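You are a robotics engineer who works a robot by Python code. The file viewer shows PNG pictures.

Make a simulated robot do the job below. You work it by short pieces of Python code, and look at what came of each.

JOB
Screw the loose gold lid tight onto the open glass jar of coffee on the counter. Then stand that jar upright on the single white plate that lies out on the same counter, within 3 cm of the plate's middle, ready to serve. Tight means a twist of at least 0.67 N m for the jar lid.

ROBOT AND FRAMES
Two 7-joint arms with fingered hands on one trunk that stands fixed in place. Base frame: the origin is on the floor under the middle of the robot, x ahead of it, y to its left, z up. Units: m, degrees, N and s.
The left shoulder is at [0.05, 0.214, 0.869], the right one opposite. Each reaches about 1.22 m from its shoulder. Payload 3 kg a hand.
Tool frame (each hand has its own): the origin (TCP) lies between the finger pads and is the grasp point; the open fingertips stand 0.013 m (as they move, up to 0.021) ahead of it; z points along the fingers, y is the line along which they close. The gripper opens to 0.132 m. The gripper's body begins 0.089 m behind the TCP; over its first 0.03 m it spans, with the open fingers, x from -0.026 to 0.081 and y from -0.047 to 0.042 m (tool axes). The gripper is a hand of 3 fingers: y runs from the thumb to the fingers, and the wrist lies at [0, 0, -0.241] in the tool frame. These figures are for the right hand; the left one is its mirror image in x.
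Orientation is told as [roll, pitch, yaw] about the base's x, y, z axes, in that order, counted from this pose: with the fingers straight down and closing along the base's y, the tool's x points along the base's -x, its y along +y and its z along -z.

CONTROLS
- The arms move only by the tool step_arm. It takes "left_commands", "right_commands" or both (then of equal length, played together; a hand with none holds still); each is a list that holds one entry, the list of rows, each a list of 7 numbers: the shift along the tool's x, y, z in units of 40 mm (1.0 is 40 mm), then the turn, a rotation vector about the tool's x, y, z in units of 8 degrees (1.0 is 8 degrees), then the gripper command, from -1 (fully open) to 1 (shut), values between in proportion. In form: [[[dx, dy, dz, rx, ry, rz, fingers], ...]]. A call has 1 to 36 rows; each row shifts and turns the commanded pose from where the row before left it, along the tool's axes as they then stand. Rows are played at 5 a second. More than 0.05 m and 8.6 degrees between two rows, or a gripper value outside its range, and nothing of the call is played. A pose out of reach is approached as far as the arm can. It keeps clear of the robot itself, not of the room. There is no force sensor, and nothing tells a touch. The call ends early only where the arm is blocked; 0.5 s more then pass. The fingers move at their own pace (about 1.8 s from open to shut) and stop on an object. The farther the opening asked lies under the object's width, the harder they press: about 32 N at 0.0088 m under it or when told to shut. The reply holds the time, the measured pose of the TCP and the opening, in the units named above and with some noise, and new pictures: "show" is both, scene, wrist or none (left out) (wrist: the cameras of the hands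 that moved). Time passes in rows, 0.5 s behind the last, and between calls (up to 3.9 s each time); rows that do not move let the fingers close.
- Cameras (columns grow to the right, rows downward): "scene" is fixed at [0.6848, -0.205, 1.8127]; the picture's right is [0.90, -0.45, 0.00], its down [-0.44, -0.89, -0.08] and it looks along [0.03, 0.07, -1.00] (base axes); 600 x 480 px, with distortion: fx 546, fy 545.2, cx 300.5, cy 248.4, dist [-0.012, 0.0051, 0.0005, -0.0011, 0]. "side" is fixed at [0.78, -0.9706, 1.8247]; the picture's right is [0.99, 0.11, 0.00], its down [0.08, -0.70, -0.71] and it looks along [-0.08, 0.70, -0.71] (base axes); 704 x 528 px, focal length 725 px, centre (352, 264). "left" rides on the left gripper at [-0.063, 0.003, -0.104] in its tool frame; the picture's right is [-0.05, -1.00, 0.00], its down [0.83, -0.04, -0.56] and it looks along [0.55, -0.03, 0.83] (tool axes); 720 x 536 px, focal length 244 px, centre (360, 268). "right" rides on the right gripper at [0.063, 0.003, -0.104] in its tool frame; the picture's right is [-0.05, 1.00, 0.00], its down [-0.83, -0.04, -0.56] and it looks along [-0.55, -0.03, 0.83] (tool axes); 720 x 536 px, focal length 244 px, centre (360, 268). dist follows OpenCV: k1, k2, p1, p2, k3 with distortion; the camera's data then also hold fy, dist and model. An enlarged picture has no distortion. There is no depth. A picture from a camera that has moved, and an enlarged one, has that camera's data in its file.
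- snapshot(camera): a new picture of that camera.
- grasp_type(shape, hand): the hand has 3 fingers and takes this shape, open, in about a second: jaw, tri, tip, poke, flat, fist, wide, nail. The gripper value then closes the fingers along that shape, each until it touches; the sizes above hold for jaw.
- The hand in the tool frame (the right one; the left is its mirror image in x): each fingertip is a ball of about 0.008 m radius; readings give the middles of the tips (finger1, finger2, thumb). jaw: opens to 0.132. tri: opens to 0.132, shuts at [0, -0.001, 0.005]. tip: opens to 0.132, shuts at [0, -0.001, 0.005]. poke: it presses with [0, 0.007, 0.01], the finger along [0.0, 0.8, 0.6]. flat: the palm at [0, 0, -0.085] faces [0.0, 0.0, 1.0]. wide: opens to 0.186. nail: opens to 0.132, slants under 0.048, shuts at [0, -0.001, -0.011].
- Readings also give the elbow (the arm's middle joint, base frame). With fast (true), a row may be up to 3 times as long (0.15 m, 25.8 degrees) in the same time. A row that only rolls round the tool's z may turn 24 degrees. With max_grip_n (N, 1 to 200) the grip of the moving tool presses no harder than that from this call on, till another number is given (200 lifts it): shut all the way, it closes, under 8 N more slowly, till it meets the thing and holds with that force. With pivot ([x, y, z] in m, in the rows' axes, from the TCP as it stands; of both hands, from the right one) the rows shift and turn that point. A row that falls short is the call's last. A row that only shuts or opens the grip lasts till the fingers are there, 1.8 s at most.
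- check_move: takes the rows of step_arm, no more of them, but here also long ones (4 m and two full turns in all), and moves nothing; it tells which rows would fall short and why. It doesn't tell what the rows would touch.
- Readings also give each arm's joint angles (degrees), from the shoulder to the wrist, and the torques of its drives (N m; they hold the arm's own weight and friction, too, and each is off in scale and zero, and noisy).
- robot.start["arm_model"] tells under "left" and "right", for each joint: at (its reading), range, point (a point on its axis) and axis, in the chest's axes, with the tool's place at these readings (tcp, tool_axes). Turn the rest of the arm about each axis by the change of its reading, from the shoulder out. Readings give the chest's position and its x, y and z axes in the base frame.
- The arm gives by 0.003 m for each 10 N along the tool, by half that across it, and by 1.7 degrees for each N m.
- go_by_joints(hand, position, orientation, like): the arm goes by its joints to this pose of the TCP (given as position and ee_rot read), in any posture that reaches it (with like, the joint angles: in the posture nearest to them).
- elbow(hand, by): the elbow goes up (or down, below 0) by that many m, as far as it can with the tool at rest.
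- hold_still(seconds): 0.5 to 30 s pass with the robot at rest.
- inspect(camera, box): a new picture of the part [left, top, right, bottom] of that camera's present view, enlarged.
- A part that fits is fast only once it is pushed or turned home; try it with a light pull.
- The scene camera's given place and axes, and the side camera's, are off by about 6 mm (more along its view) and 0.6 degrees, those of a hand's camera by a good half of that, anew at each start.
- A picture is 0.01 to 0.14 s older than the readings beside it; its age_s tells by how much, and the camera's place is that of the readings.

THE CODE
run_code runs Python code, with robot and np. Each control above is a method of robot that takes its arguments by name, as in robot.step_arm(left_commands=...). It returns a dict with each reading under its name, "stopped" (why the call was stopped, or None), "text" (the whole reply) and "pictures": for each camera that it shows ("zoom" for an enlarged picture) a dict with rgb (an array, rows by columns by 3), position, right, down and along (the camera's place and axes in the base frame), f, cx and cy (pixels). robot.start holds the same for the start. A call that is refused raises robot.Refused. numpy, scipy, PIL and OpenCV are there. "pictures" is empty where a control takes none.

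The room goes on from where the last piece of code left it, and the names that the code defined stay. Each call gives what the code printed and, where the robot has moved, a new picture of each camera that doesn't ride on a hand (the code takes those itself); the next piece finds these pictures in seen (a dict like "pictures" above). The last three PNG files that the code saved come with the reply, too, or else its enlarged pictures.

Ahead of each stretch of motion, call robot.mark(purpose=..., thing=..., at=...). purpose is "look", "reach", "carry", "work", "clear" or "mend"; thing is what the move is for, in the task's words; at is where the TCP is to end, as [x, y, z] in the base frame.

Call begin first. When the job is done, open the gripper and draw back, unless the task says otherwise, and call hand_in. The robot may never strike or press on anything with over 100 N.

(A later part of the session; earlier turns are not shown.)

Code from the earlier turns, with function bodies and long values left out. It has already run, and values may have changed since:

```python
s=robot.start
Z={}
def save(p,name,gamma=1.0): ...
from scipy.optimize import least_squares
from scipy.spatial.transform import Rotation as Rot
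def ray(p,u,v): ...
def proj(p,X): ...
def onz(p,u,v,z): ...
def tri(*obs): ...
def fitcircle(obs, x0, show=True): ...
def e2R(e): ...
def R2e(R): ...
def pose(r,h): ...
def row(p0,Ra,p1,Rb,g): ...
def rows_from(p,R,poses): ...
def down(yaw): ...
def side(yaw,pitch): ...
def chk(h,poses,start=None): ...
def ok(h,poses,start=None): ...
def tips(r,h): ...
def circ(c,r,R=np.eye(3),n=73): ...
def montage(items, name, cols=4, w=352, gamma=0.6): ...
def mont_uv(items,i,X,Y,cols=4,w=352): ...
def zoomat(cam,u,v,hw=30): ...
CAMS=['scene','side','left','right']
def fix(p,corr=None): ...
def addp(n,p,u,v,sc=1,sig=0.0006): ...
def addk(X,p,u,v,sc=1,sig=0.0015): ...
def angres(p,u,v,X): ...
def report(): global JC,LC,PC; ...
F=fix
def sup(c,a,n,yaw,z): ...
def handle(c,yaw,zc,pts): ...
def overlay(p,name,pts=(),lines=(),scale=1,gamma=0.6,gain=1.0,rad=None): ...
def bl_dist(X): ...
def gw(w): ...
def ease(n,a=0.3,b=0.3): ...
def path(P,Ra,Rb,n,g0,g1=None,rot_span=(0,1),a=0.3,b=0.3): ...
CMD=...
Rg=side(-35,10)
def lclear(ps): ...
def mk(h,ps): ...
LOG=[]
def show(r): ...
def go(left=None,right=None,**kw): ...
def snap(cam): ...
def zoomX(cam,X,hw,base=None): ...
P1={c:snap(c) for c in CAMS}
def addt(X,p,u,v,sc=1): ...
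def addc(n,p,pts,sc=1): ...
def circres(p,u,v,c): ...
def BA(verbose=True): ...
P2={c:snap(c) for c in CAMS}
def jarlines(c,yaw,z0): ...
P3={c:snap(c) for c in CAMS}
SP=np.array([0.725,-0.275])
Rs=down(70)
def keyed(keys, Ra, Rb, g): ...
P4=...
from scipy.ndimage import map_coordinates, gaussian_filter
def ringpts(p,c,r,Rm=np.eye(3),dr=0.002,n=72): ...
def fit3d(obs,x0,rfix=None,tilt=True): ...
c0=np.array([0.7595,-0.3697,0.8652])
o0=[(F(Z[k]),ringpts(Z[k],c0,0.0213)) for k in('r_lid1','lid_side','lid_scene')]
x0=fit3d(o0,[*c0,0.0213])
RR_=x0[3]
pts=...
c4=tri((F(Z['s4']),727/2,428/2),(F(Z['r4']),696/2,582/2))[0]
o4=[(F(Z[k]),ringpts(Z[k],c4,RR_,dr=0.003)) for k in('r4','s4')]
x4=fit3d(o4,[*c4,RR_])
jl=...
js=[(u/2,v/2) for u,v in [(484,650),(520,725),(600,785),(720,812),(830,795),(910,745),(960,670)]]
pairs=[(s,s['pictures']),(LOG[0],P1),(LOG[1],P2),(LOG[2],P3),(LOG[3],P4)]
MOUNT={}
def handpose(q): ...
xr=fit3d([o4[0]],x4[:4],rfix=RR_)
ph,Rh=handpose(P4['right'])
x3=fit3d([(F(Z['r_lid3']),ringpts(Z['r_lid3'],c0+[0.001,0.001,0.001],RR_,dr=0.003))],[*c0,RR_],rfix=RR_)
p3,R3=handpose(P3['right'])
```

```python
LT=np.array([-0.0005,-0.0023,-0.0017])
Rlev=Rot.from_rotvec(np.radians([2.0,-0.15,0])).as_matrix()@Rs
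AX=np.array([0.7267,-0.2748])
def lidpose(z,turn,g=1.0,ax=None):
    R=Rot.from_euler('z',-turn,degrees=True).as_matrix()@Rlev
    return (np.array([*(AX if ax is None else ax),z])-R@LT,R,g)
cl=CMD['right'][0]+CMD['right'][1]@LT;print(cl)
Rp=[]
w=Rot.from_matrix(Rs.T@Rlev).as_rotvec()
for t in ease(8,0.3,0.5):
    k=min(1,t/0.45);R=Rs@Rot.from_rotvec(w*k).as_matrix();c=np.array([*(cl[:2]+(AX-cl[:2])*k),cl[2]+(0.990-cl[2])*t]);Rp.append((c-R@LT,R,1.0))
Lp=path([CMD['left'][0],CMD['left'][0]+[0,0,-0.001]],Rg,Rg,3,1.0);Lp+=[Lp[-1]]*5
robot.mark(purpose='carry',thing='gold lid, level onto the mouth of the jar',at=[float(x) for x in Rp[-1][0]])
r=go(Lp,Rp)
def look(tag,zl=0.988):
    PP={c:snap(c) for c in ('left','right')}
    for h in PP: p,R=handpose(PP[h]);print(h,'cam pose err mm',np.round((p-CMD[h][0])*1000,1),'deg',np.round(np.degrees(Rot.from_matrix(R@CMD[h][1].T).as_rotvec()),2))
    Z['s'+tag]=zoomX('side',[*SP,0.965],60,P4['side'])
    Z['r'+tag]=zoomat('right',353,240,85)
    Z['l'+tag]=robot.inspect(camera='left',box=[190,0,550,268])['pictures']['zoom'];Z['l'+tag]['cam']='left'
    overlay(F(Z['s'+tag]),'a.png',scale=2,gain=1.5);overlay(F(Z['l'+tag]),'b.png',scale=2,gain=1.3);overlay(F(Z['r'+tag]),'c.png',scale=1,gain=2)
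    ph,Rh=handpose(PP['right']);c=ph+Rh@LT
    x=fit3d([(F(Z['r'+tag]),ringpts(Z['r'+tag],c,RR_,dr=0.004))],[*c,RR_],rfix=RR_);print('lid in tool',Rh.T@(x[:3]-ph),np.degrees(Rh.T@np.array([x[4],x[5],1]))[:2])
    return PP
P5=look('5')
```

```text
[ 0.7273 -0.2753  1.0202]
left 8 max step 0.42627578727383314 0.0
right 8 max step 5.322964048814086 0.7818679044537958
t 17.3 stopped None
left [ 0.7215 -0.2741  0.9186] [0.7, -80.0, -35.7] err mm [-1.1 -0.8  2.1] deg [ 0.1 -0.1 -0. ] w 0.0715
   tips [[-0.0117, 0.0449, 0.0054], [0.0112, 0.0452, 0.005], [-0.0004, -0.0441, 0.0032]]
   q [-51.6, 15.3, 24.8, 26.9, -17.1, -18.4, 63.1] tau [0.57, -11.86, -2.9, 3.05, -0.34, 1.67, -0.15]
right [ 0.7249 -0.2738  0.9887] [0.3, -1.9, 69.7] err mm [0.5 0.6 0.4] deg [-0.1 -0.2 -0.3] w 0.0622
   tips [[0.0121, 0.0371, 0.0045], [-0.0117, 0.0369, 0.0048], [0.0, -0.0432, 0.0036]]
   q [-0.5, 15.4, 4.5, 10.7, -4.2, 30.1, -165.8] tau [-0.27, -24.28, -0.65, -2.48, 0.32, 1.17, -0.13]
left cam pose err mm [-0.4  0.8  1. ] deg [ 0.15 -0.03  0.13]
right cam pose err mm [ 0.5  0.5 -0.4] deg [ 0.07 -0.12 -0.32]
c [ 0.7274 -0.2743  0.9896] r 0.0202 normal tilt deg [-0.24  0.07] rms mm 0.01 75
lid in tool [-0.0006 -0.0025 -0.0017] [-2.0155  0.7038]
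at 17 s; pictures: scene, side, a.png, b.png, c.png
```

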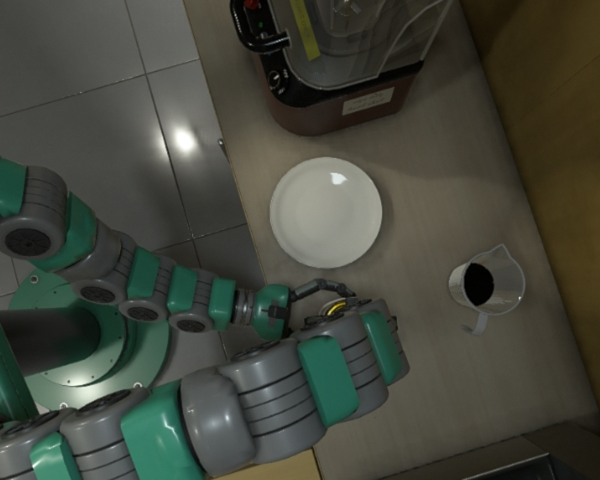

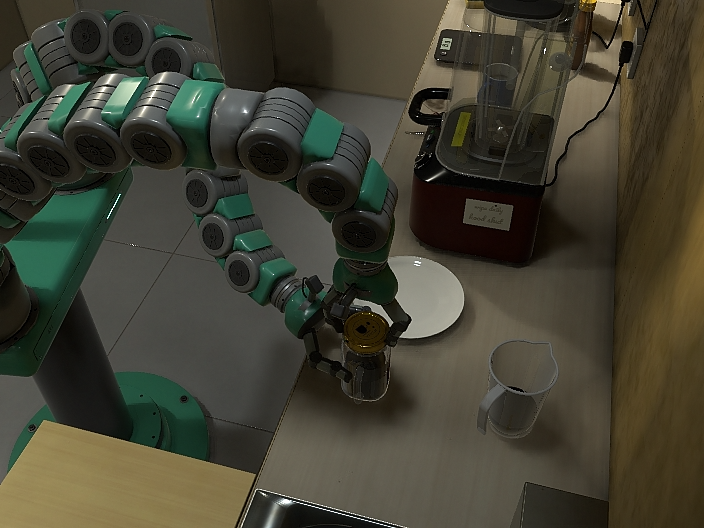

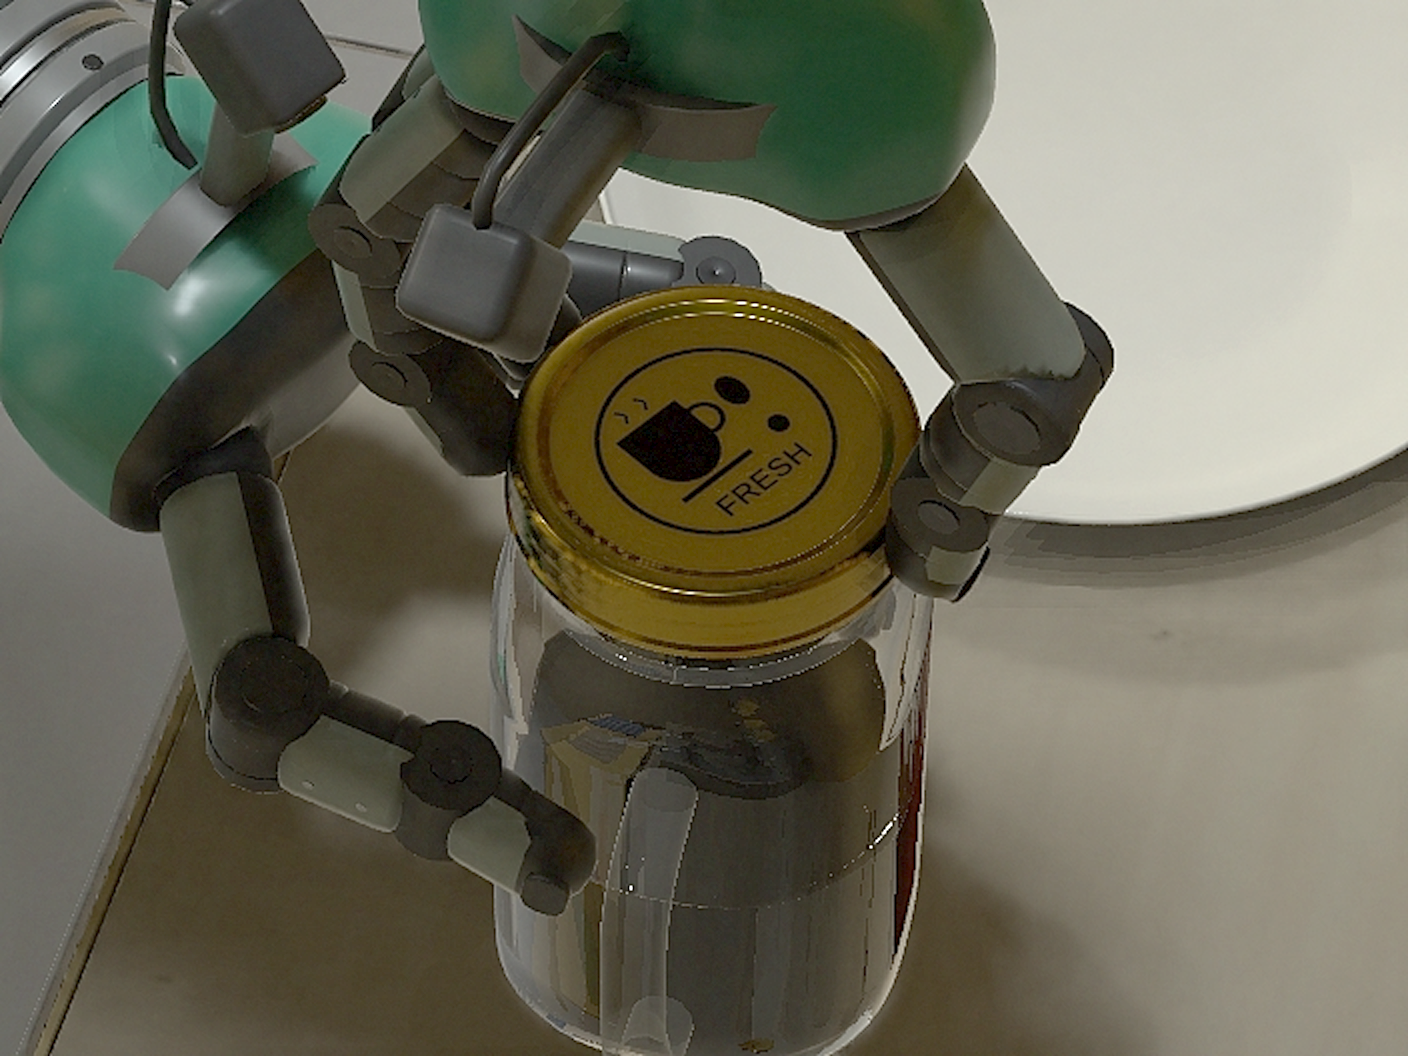

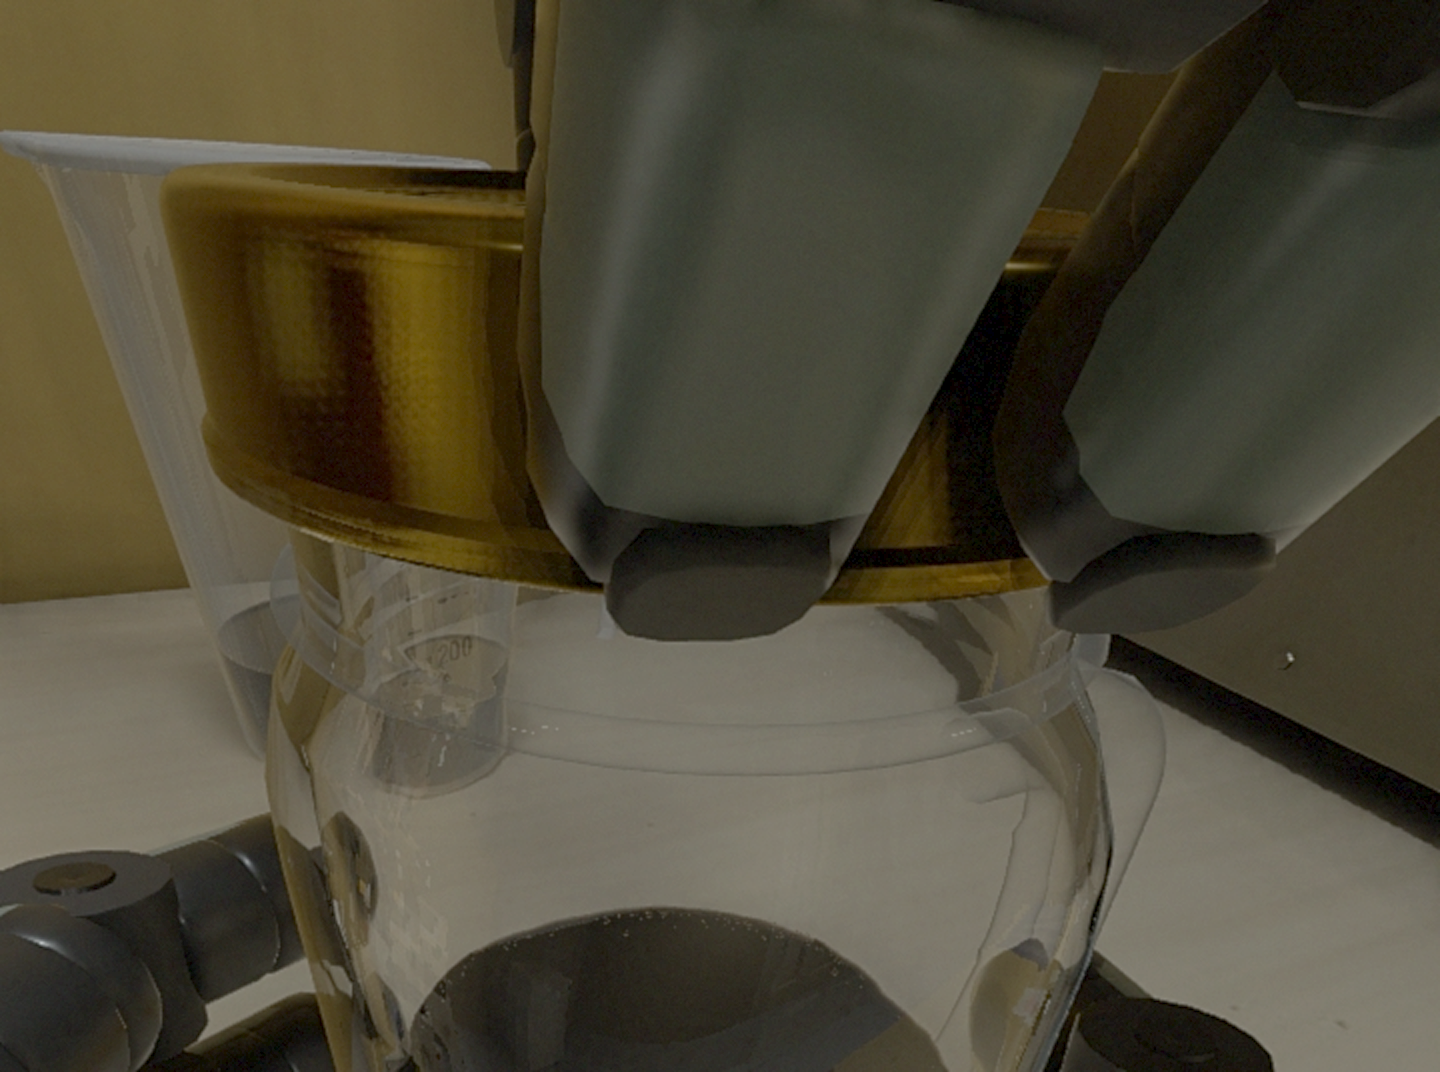

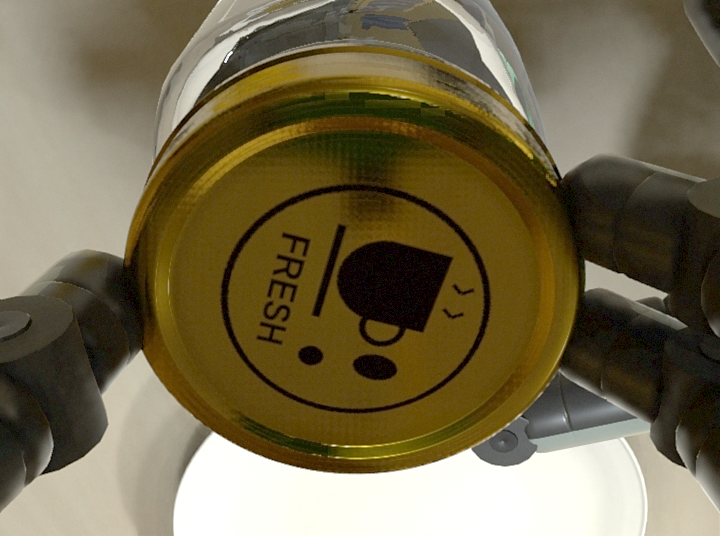

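```python
AX=np.array([0.7272,-0.2744]);LT=np.array([-0.0006,-0.0025,-0.0017])
Rp=[lidpose(z,0) for z in (0.9891,0.9882,0.9875)]
robot.mark(purpose='work',thing='gold lid: seat it on the thread and screw it tight',at=[float(x) for x in Rp[-1][0]])
r=go(None,Rp)
P6=look('6')
```

```text
right 3 max step 1.0149297335495697 1.5090846593455667e-15
t 18.1 stopped None
left [ 0.7215 -0.2741  0.9186] [0.6, -80.0, -35.7] err mm [-1.1 -0.8  2.1] deg [ 0.1 -0.1 -0.1] w 0.0715
   tips [[-0.0117, 0.0449, 0.0054], [0.0112, 0.0452, 0.005], [-0.0004, -0.0441, 0.0032]]
   q [-51.6, 15.3, 24.8, 26.9, -17.1, -18.4, 63.1] tau [0.27, -12.63, -2.35, 2.98, -0.43, 1.39, -0.14]
right [ 0.7251 -0.2738  0.9883] [0.3, -1.9, 69.7] err mm [0.4 0.2 2.5] deg [-0.1 -0.2 -0.3] w 0.062
   tips [[0.0121, 0.0371, 0.0045], [-0.0117, 0.0369, 0.0048], [0.0, -0.0432, 0.0036]]
   q [-0.5, 15.4, 4.6, 10.7, -4.2, 30.1, -165.8] tau [-0.13, -11.08, -0.04, 2.74, 0.13, 0.74, -0.06]
left cam pose err mm [-0.4  0.8  1. ] deg [ 0.14 -0.02  0.13]
right cam pose err mm [0.4 0.  1.7] deg [ 0.09 -0.12 -0.32]
c [ 0.7275 -0.2743  0.9894] r 0.0202 normal tilt deg [-0.18  0.03] rms mm 0.01 75
lid in tool [-0.0006 -0.0023 -0.0019] [-2.023   0.6389]
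at 18 s; pictures: scene, side, a.png, b.png, c.png
```

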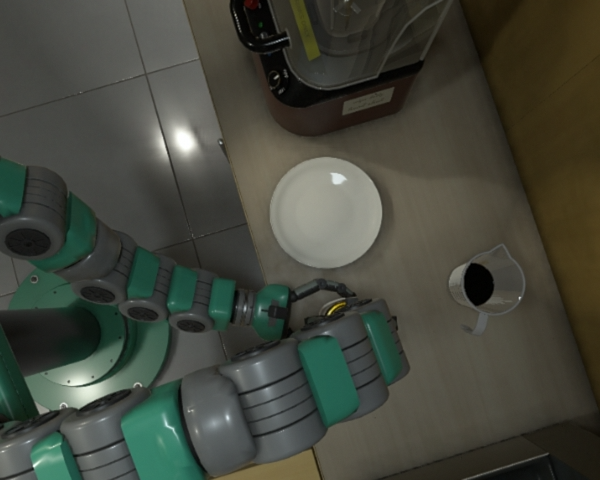

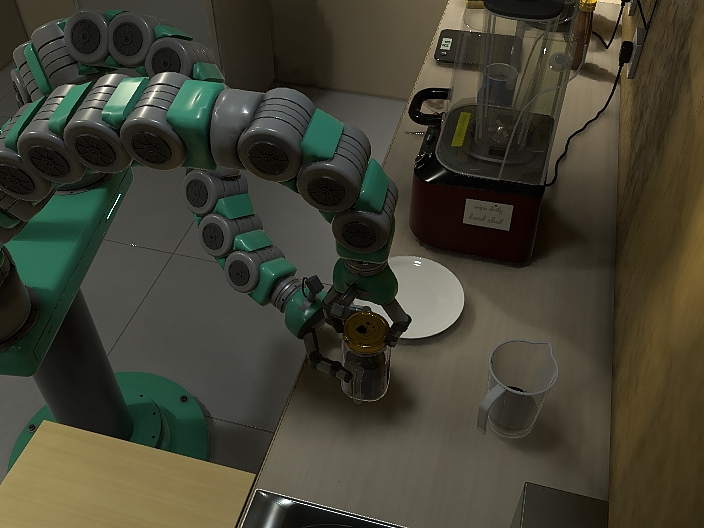

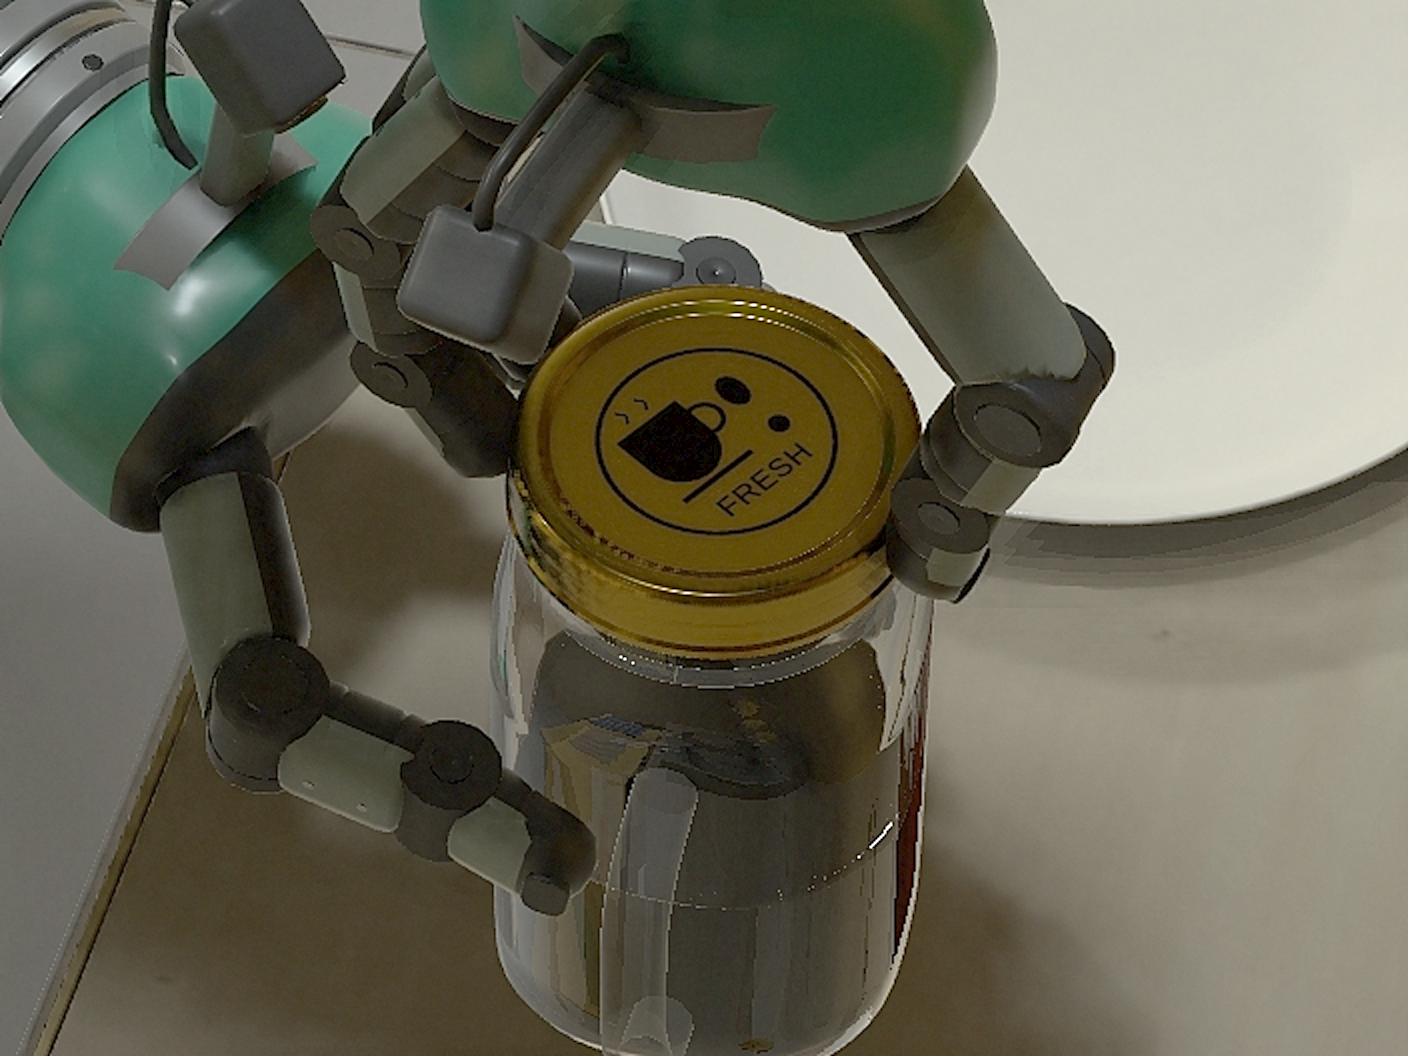

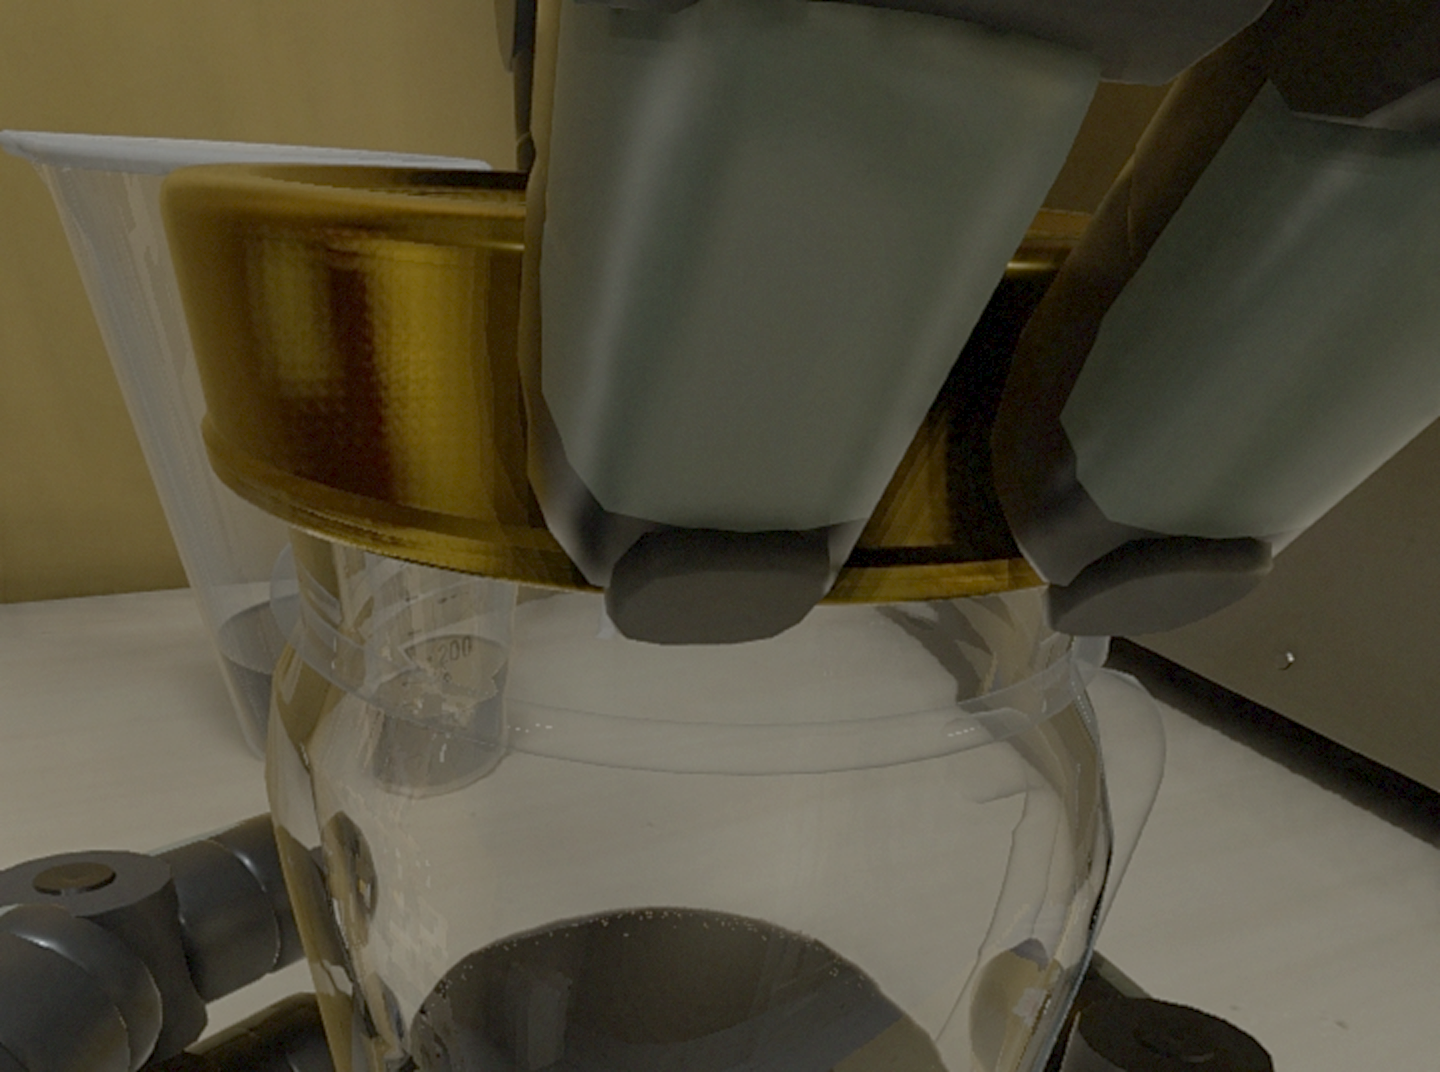

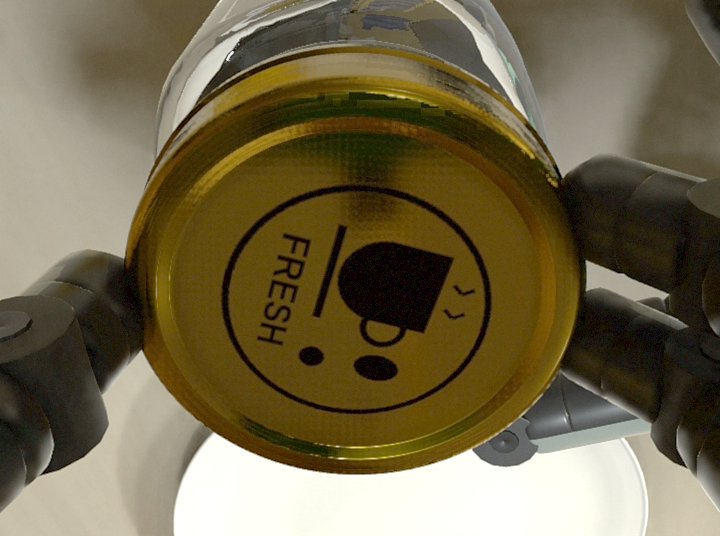

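```python
def turnrows(t0,t1,z0,z1,n,a=0.1,b=0.1): return [lidpose(z0+(z1-z0)*t,t0+(t1-t0)*t) for t in ease(n,a,b)]
Rp=turnrows(0,185,0.9877,0.9860,24)
robot.mark(purpose='work',thing='gold lid: screw it clockwise onto the jar',at=[float(x) for x in Rp[-1][0]])
r=go(None,Rp)
P7=look('7')
```

```text
right 24 max step 0.380849333766734 8.312597089421407
t 23.2 stopped None
left [ 0.7226 -0.2723  0.9172] [0.3, -80.1, -35.4] err mm [0.  1.  0.7] deg [-0.  -0.1 -0.1] w 0.0715
   tips [[-0.0117, 0.0449, 0.0054], [0.0117, 0.0456, 0.0051], [-0.0004, -0.0441, 0.0032]]
   q [-51.5, 15.4, 24.9, 26.8, -17.6, -18.3, 63.4] tau [-0.59, -17.67, -4.01, 2.94, -0.92, 0.35, -0.07]
right [ 0.7308 -0.2734  0.9856] [0.2, -2.2, -114.5] err mm [1.1 1.6 1.3] deg [-0.1  0.4  0.5] w 0.0617
   tips [[0.0115, 0.0361, 0.0043], [-0.0117, 0.0369, 0.0048], [0.0, -0.0432, 0.0036]]
   q [2.6, 16.0, 0.9, 10.2, -3.4, 30.5, 20.6] tau [0.01, -8.97, 1.17, 1.95, 0.01, -2.03, -0.12]
left cam pose err mm [1.1 1.7 1.6] deg [ 0.07 -0.02 -0.11]
right cam pose err mm [-0.3  0.8  1.3] deg [-0.09  0.25  0.4 ]
c [ 0.7267 -0.2738  0.9879] r 0.0202 normal tilt deg [ 0.35 -0.11] rms mm 0.01 75
lid in tool [-0.0009 -0.0026 -0.0023] [-2.0673  0.7256]
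at 23 s; pictures: scene, side, a.png, b.png, c.png
```

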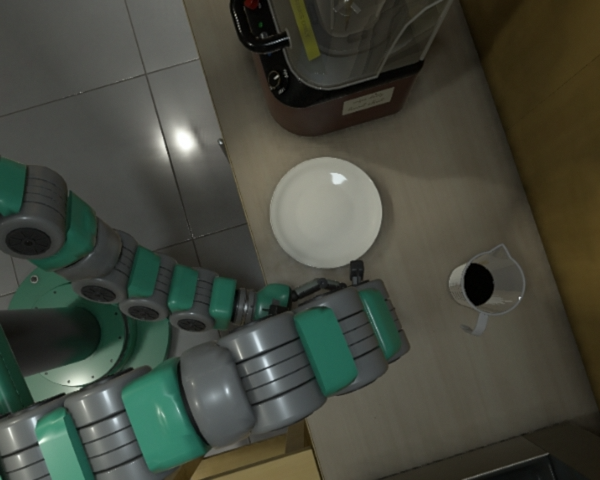

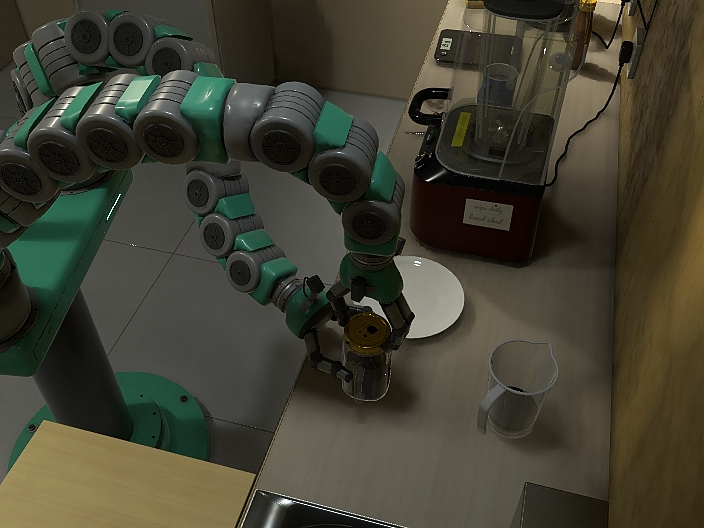

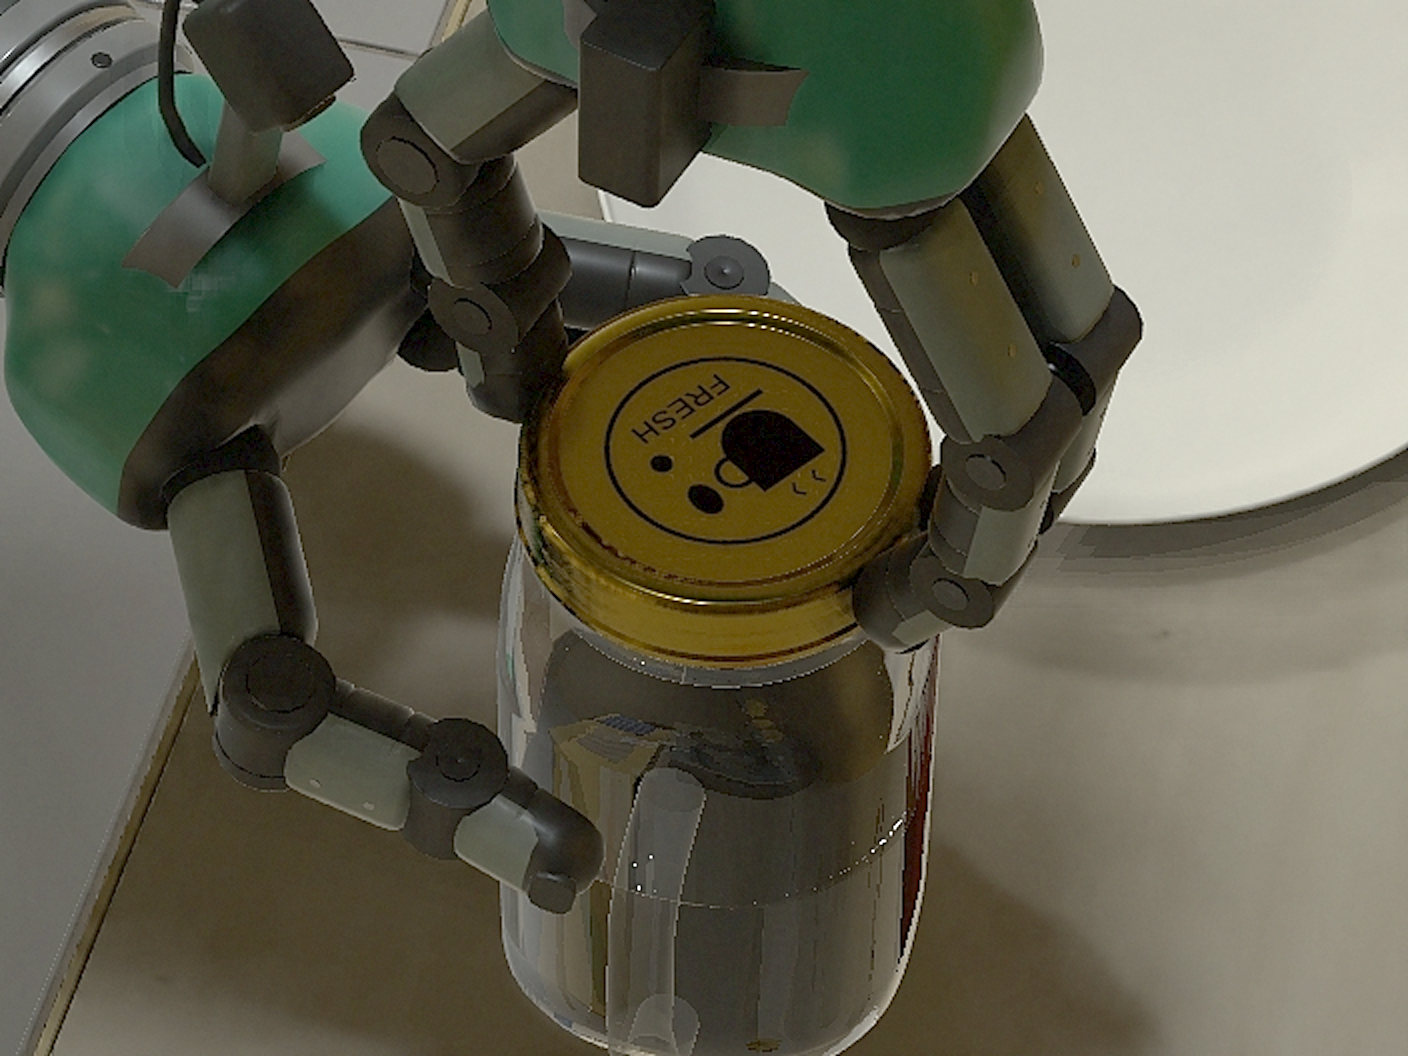

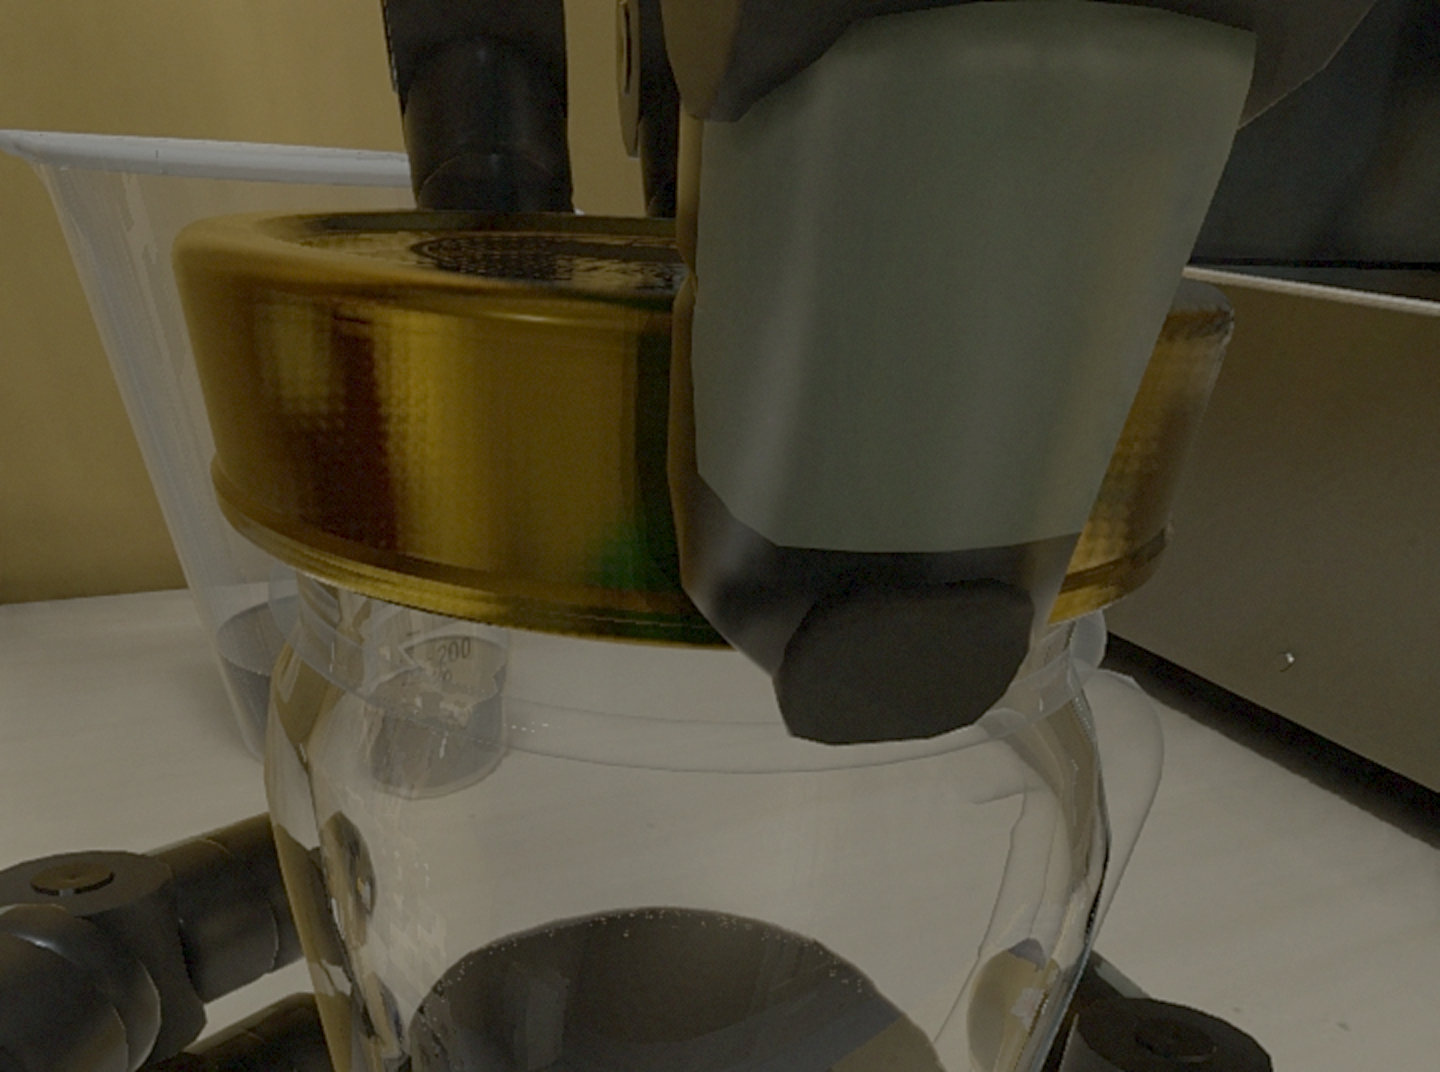

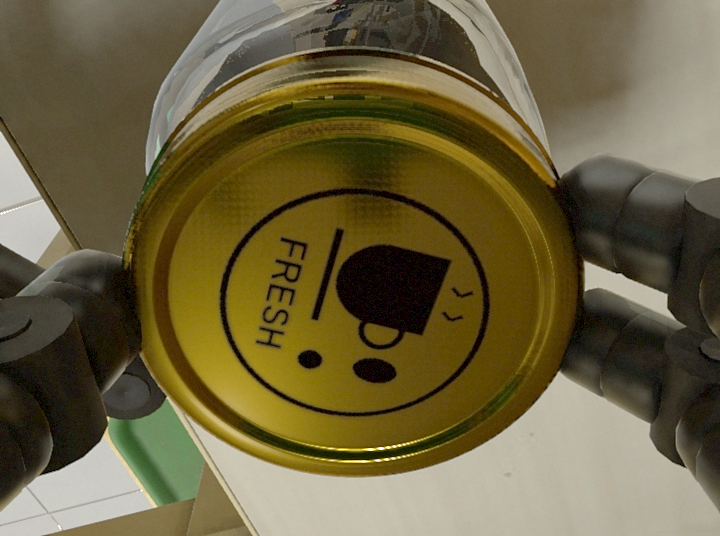

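```python
def blend(rows):
    # start from the present command, fade the difference out over the first rows
    p0=lidpose(*rows[0])[0];d=CMD['right'][0]-p0;n=len(rows)-1
    return [(lidpose(*x)[0]+d*max(0,1-(i+1)/min(5,n)),lidpose(*x)[1],1.0) for i,x in enumerate(rows[1:])]
def turn(t0,t1,z0,z1,n,a=0.1,b=0.1): return blend([(z0,t0)]+[(z0+(z1-z0)*t,t0+(t1-t0)*t) for t in ease(n,a,b)])
AX=np.array([0.7265,-0.2744]);LT=np.array([-0.0007,-0.0015,-0.0023])
Rp=turn(185,275,0.9868,0.9856,12)
r=go(None,Rp)
P8=look('8')
```

```text
right 12 max step 0.4628966964009943 8.087932303220777
t 25.9 stopped None
left [ 0.7202 -0.2729  0.9187] [1.1, -80.0, -37.7] err mm [-2.4  0.4  2.2] deg [ 0.2 -0.1 -1.6] w 0.0715
   tips [[-0.0117, 0.0449, 0.0054], [0.0117, 0.0456, 0.0051], [-0.0005, -0.0443, 0.0037]]
   q [-50.5, 15.3, 24.7, 26.9, -20.1, -18.1, 64.4] tau [2.12, -12.03, -1.09, -1.13, 0.53, -0.04, 0.1]
right [ 0.7274 -0.2762  0.9832] [1.0, -1.9, 156.5] err mm [ 1.  -0.2 -0.1] deg [-0.4  0.2  1.5] w 0.0614
   tips [[0.0123, 0.0359, 0.0051], [-0.0122, 0.0377, 0.0054], [-0.0003, -0.0426, 0.0037]]
   q [1.1, 16.5, 2.6, 9.4, -3.9, 31.6, 108.1] tau [-0.83, -14.72, 1.22, 4.49, 1.1, 2.94, 0.92]
left cam pose err mm [-1.2  0.7  2. ] deg [ 0.23 -0.02 -1.7 ]
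right cam pose err mm [ 0.2 -1.   0.2] deg [-0.54  0.13  1.45]
c [ 0.7237 -0.2729  0.986 ] r 0.0202 normal tilt deg [-0.83  0.42] rms mm 0.01 46
lid in tool [-0.0045 -0.0025 -0.0024] [-2.7549  1.0352]
at 26 s; pictures: scene, side, a.png, b.png, c.png
```

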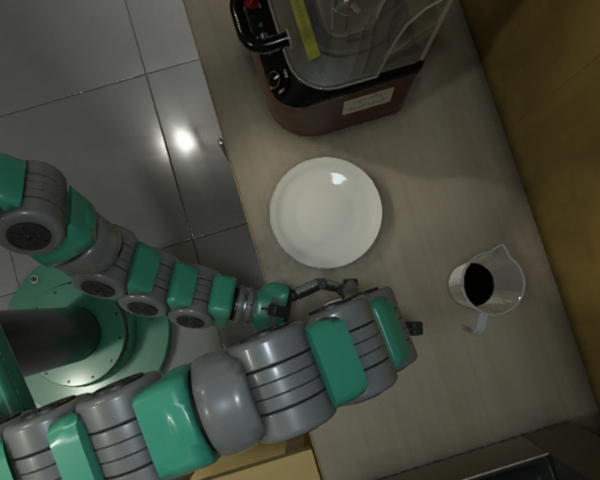

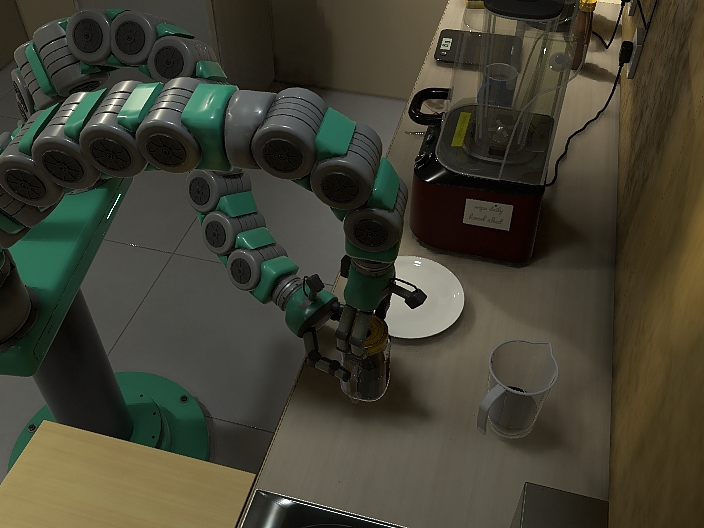

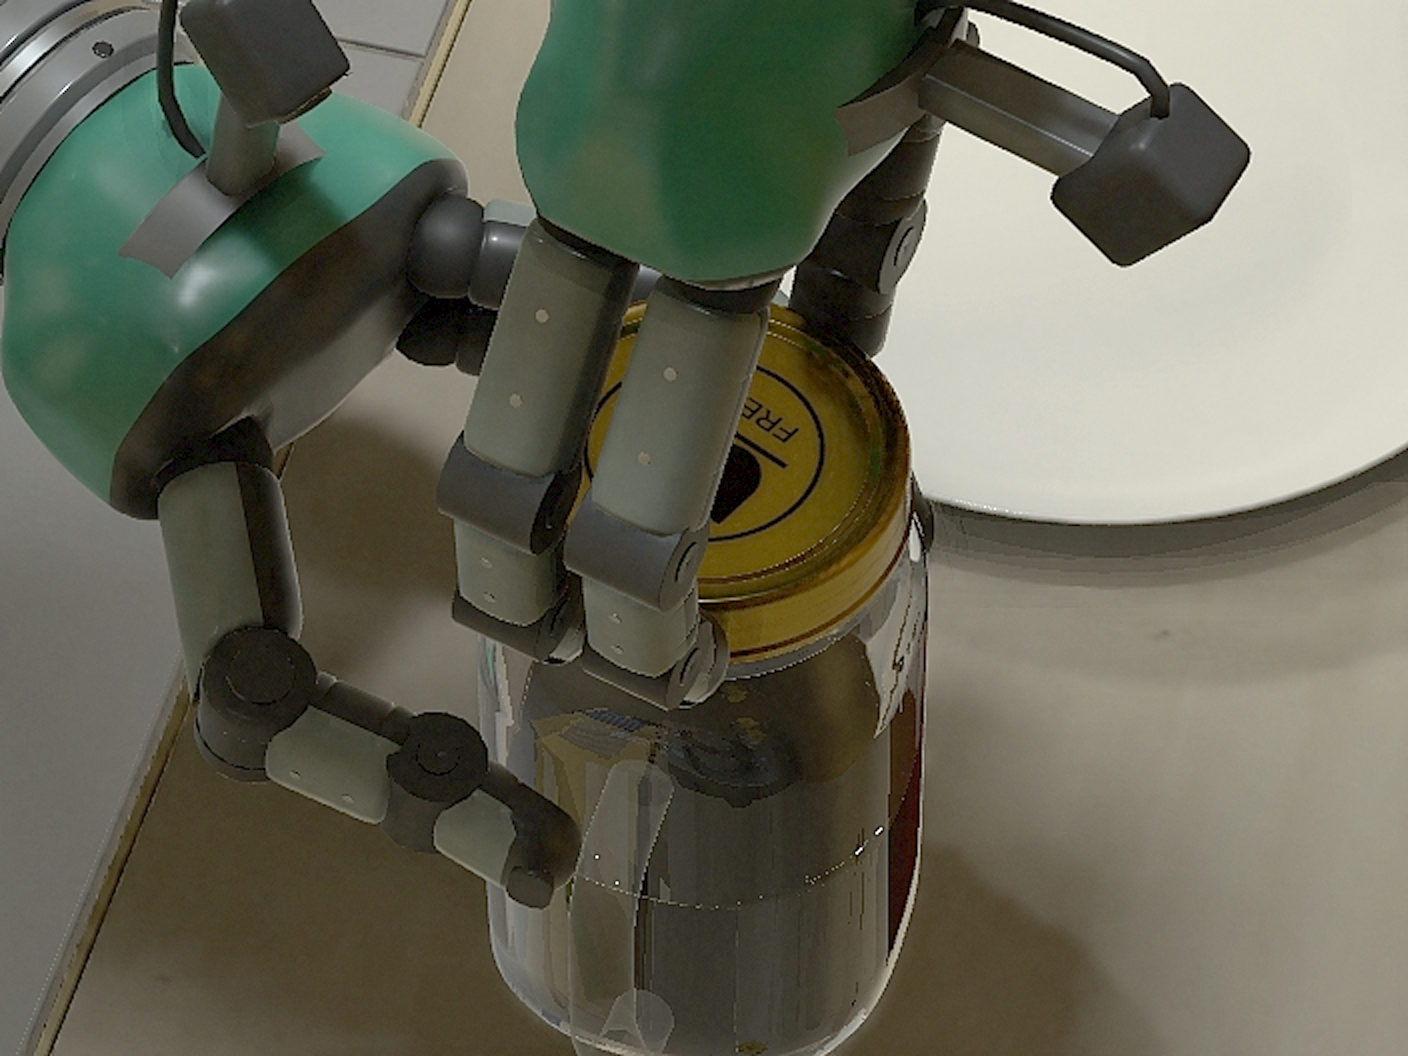

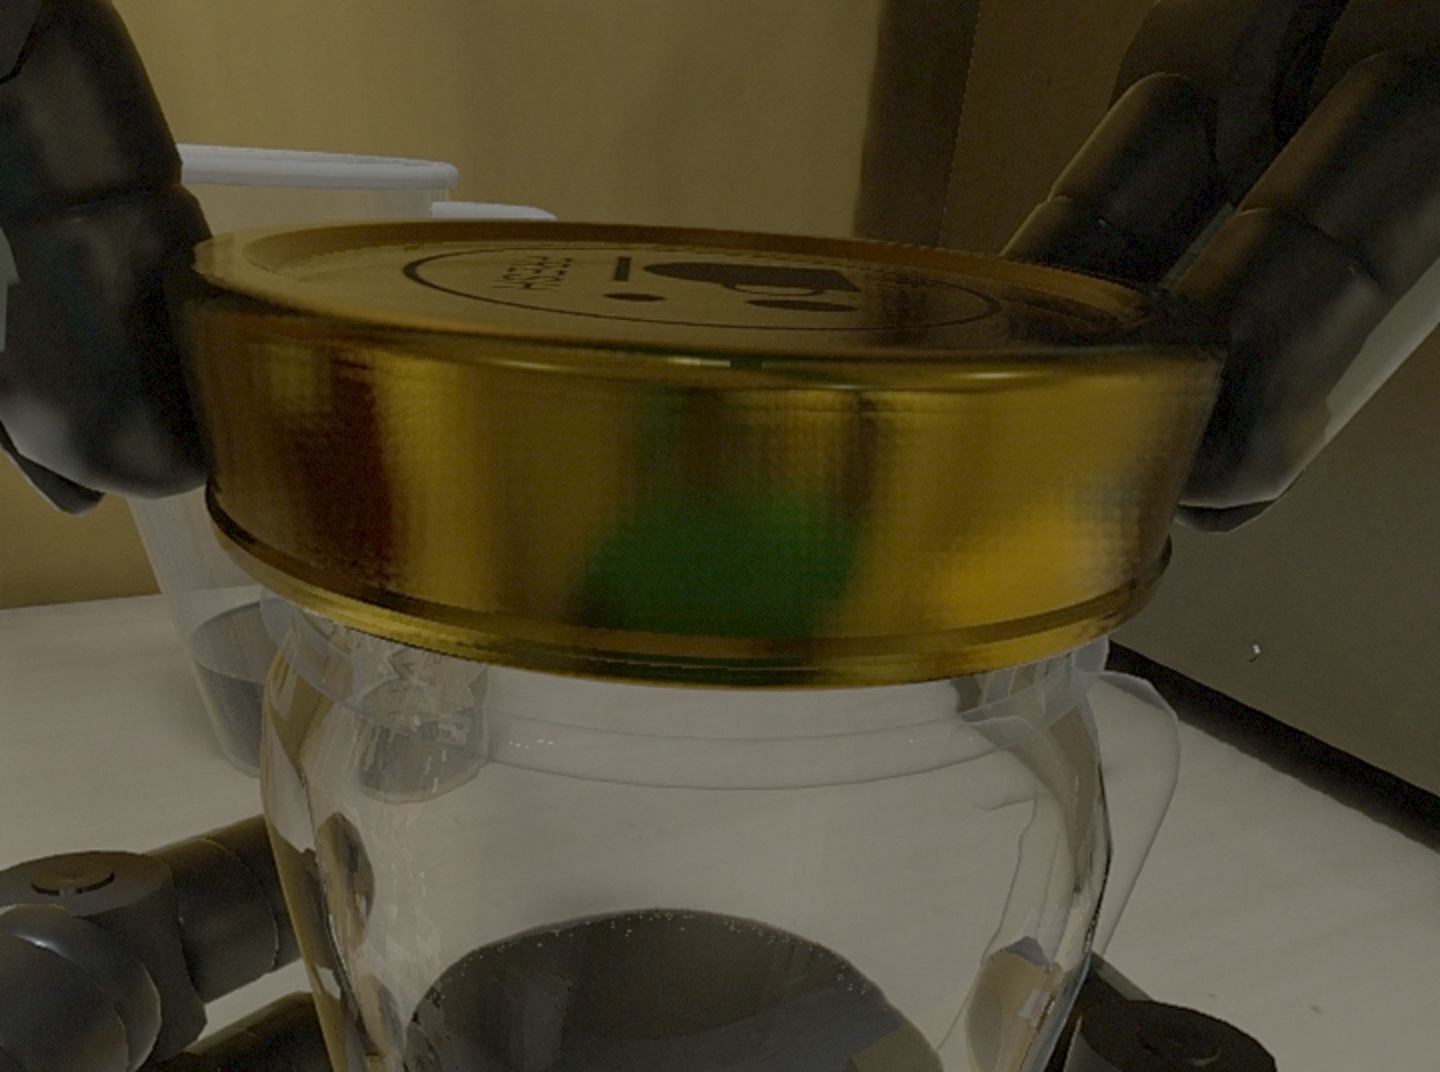

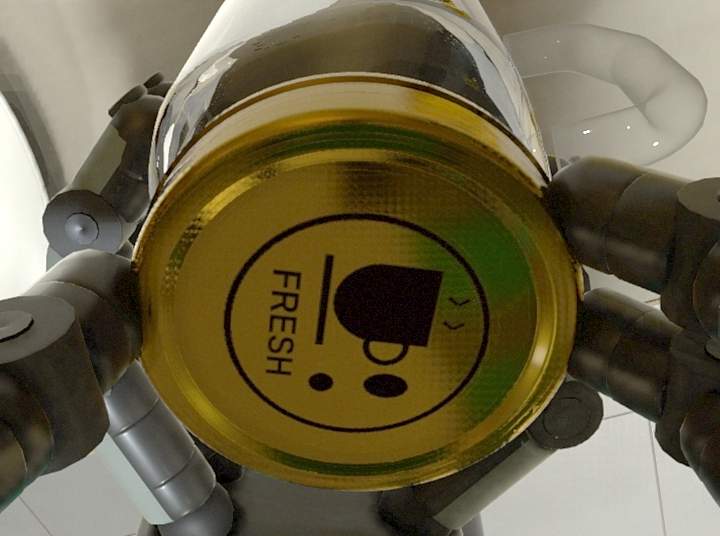

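```python
p0,Rr=CMD['right'];g=gw(0.092)
END=np.array([0.60,-0.39,1.11])
Rp=[(p0,Rr,g)]+path([p0,p0+[0,0,0.03],p0+[-0.03,-0.03,0.08],END],Rr,Rr,12,g,g,a=0.35,b=0.35)
c=robot.check_move(right_commands=mk('right',Rp));print(c['text'])
if 'every row' in c['text']:
    robot.mark(purpose='clear',thing='gold lid, now tight',at=[float(x) for x in END])
    r=go(None,Rp)
    P9={c:snap(c) for c in CAMS}
    print(handpose(P9['left'])[0]-CMD['left'][0])
    Z['sc9']=zoomX('scene',[*SP,0.96],50,P9['scene']);Z['s9']=zoomX('side',[*SP,0.94],62,P9['side'])
    Z['l9']=robot.inspect(camera='left',box=[190,0,550,268])['pictures']['zoom'];Z['l9']['cam']='left'
    c=np.array([0.726,-0.274,0.9855]);x9=fit3d([(F(Z[k]),ringpts(Z[k],c,RR_,dr=0.004)) for k in('sc9','s9')],[*c,RR_])
    overlay(F(Z['sc9']),'a.png',scale=1.5,gain=1.3);overlay(F(Z['s9']),'b.png',scale=1.5,gain=1.5);overlay(F(Z['l9']),'c.png',scale=2,gain=1.3)
```

```text
right 13 max step 28.28616166931729 0.0
every row is in reach
right fingertips at the last pose, as now bent (base frame): [[0.596, -0.426, 1.105], [0.573, -0.419, 1.106], [0.618, -0.351, 1.106]]
right 13 max step 28.28616166931729 0.0
t 29.9 stopped None
left [ 0.723  -0.272   0.9188] [0.5, -80.0, -35.6] err mm [0.4 1.3 2.3] deg [ 0.1 -0.1 -0.1] w 0.0713
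   tips [[-0.0117, 0.0449, 0.0054], [0.0117, 0.0456, 0.0051], [0.0001, -0.0426, 0.0029]]
   q [-51.5, 15.3, 24.8, 26.9, -17.6, -18.4, 63.3] tau [0.06, -12.05, -2.75, 3.16, -0.21, 1.53, -0.11]
right [ 0.6012 -0.3893  1.1115] [0.7, -1.8, 154.9] err mm [1.2 0.7 1.5] deg [-0.2 -0.1 -0.1] w 0.0885
   tips [[0.0114, 0.0547, 0.0046], [-0.0114, 0.054, 0.0054], [-0.0001, -0.0556, 0.0043]]
   q [8.5, 9.9, 5.4, 12.3, -9.9, 34.0, 99.2] tau [-0.31, -18.16, -1.27, -3.01, -0.04, -0.18, -0.1]
[0.0008 0.0005 0.0013]
c [ 0.7258 -0.2734  0.9854] r 0.0202 normal tilt deg [0.13 0.05] rms mm 0.05 147
at 30 s; pictures: scene, side, a.png, b.png, c.png
```

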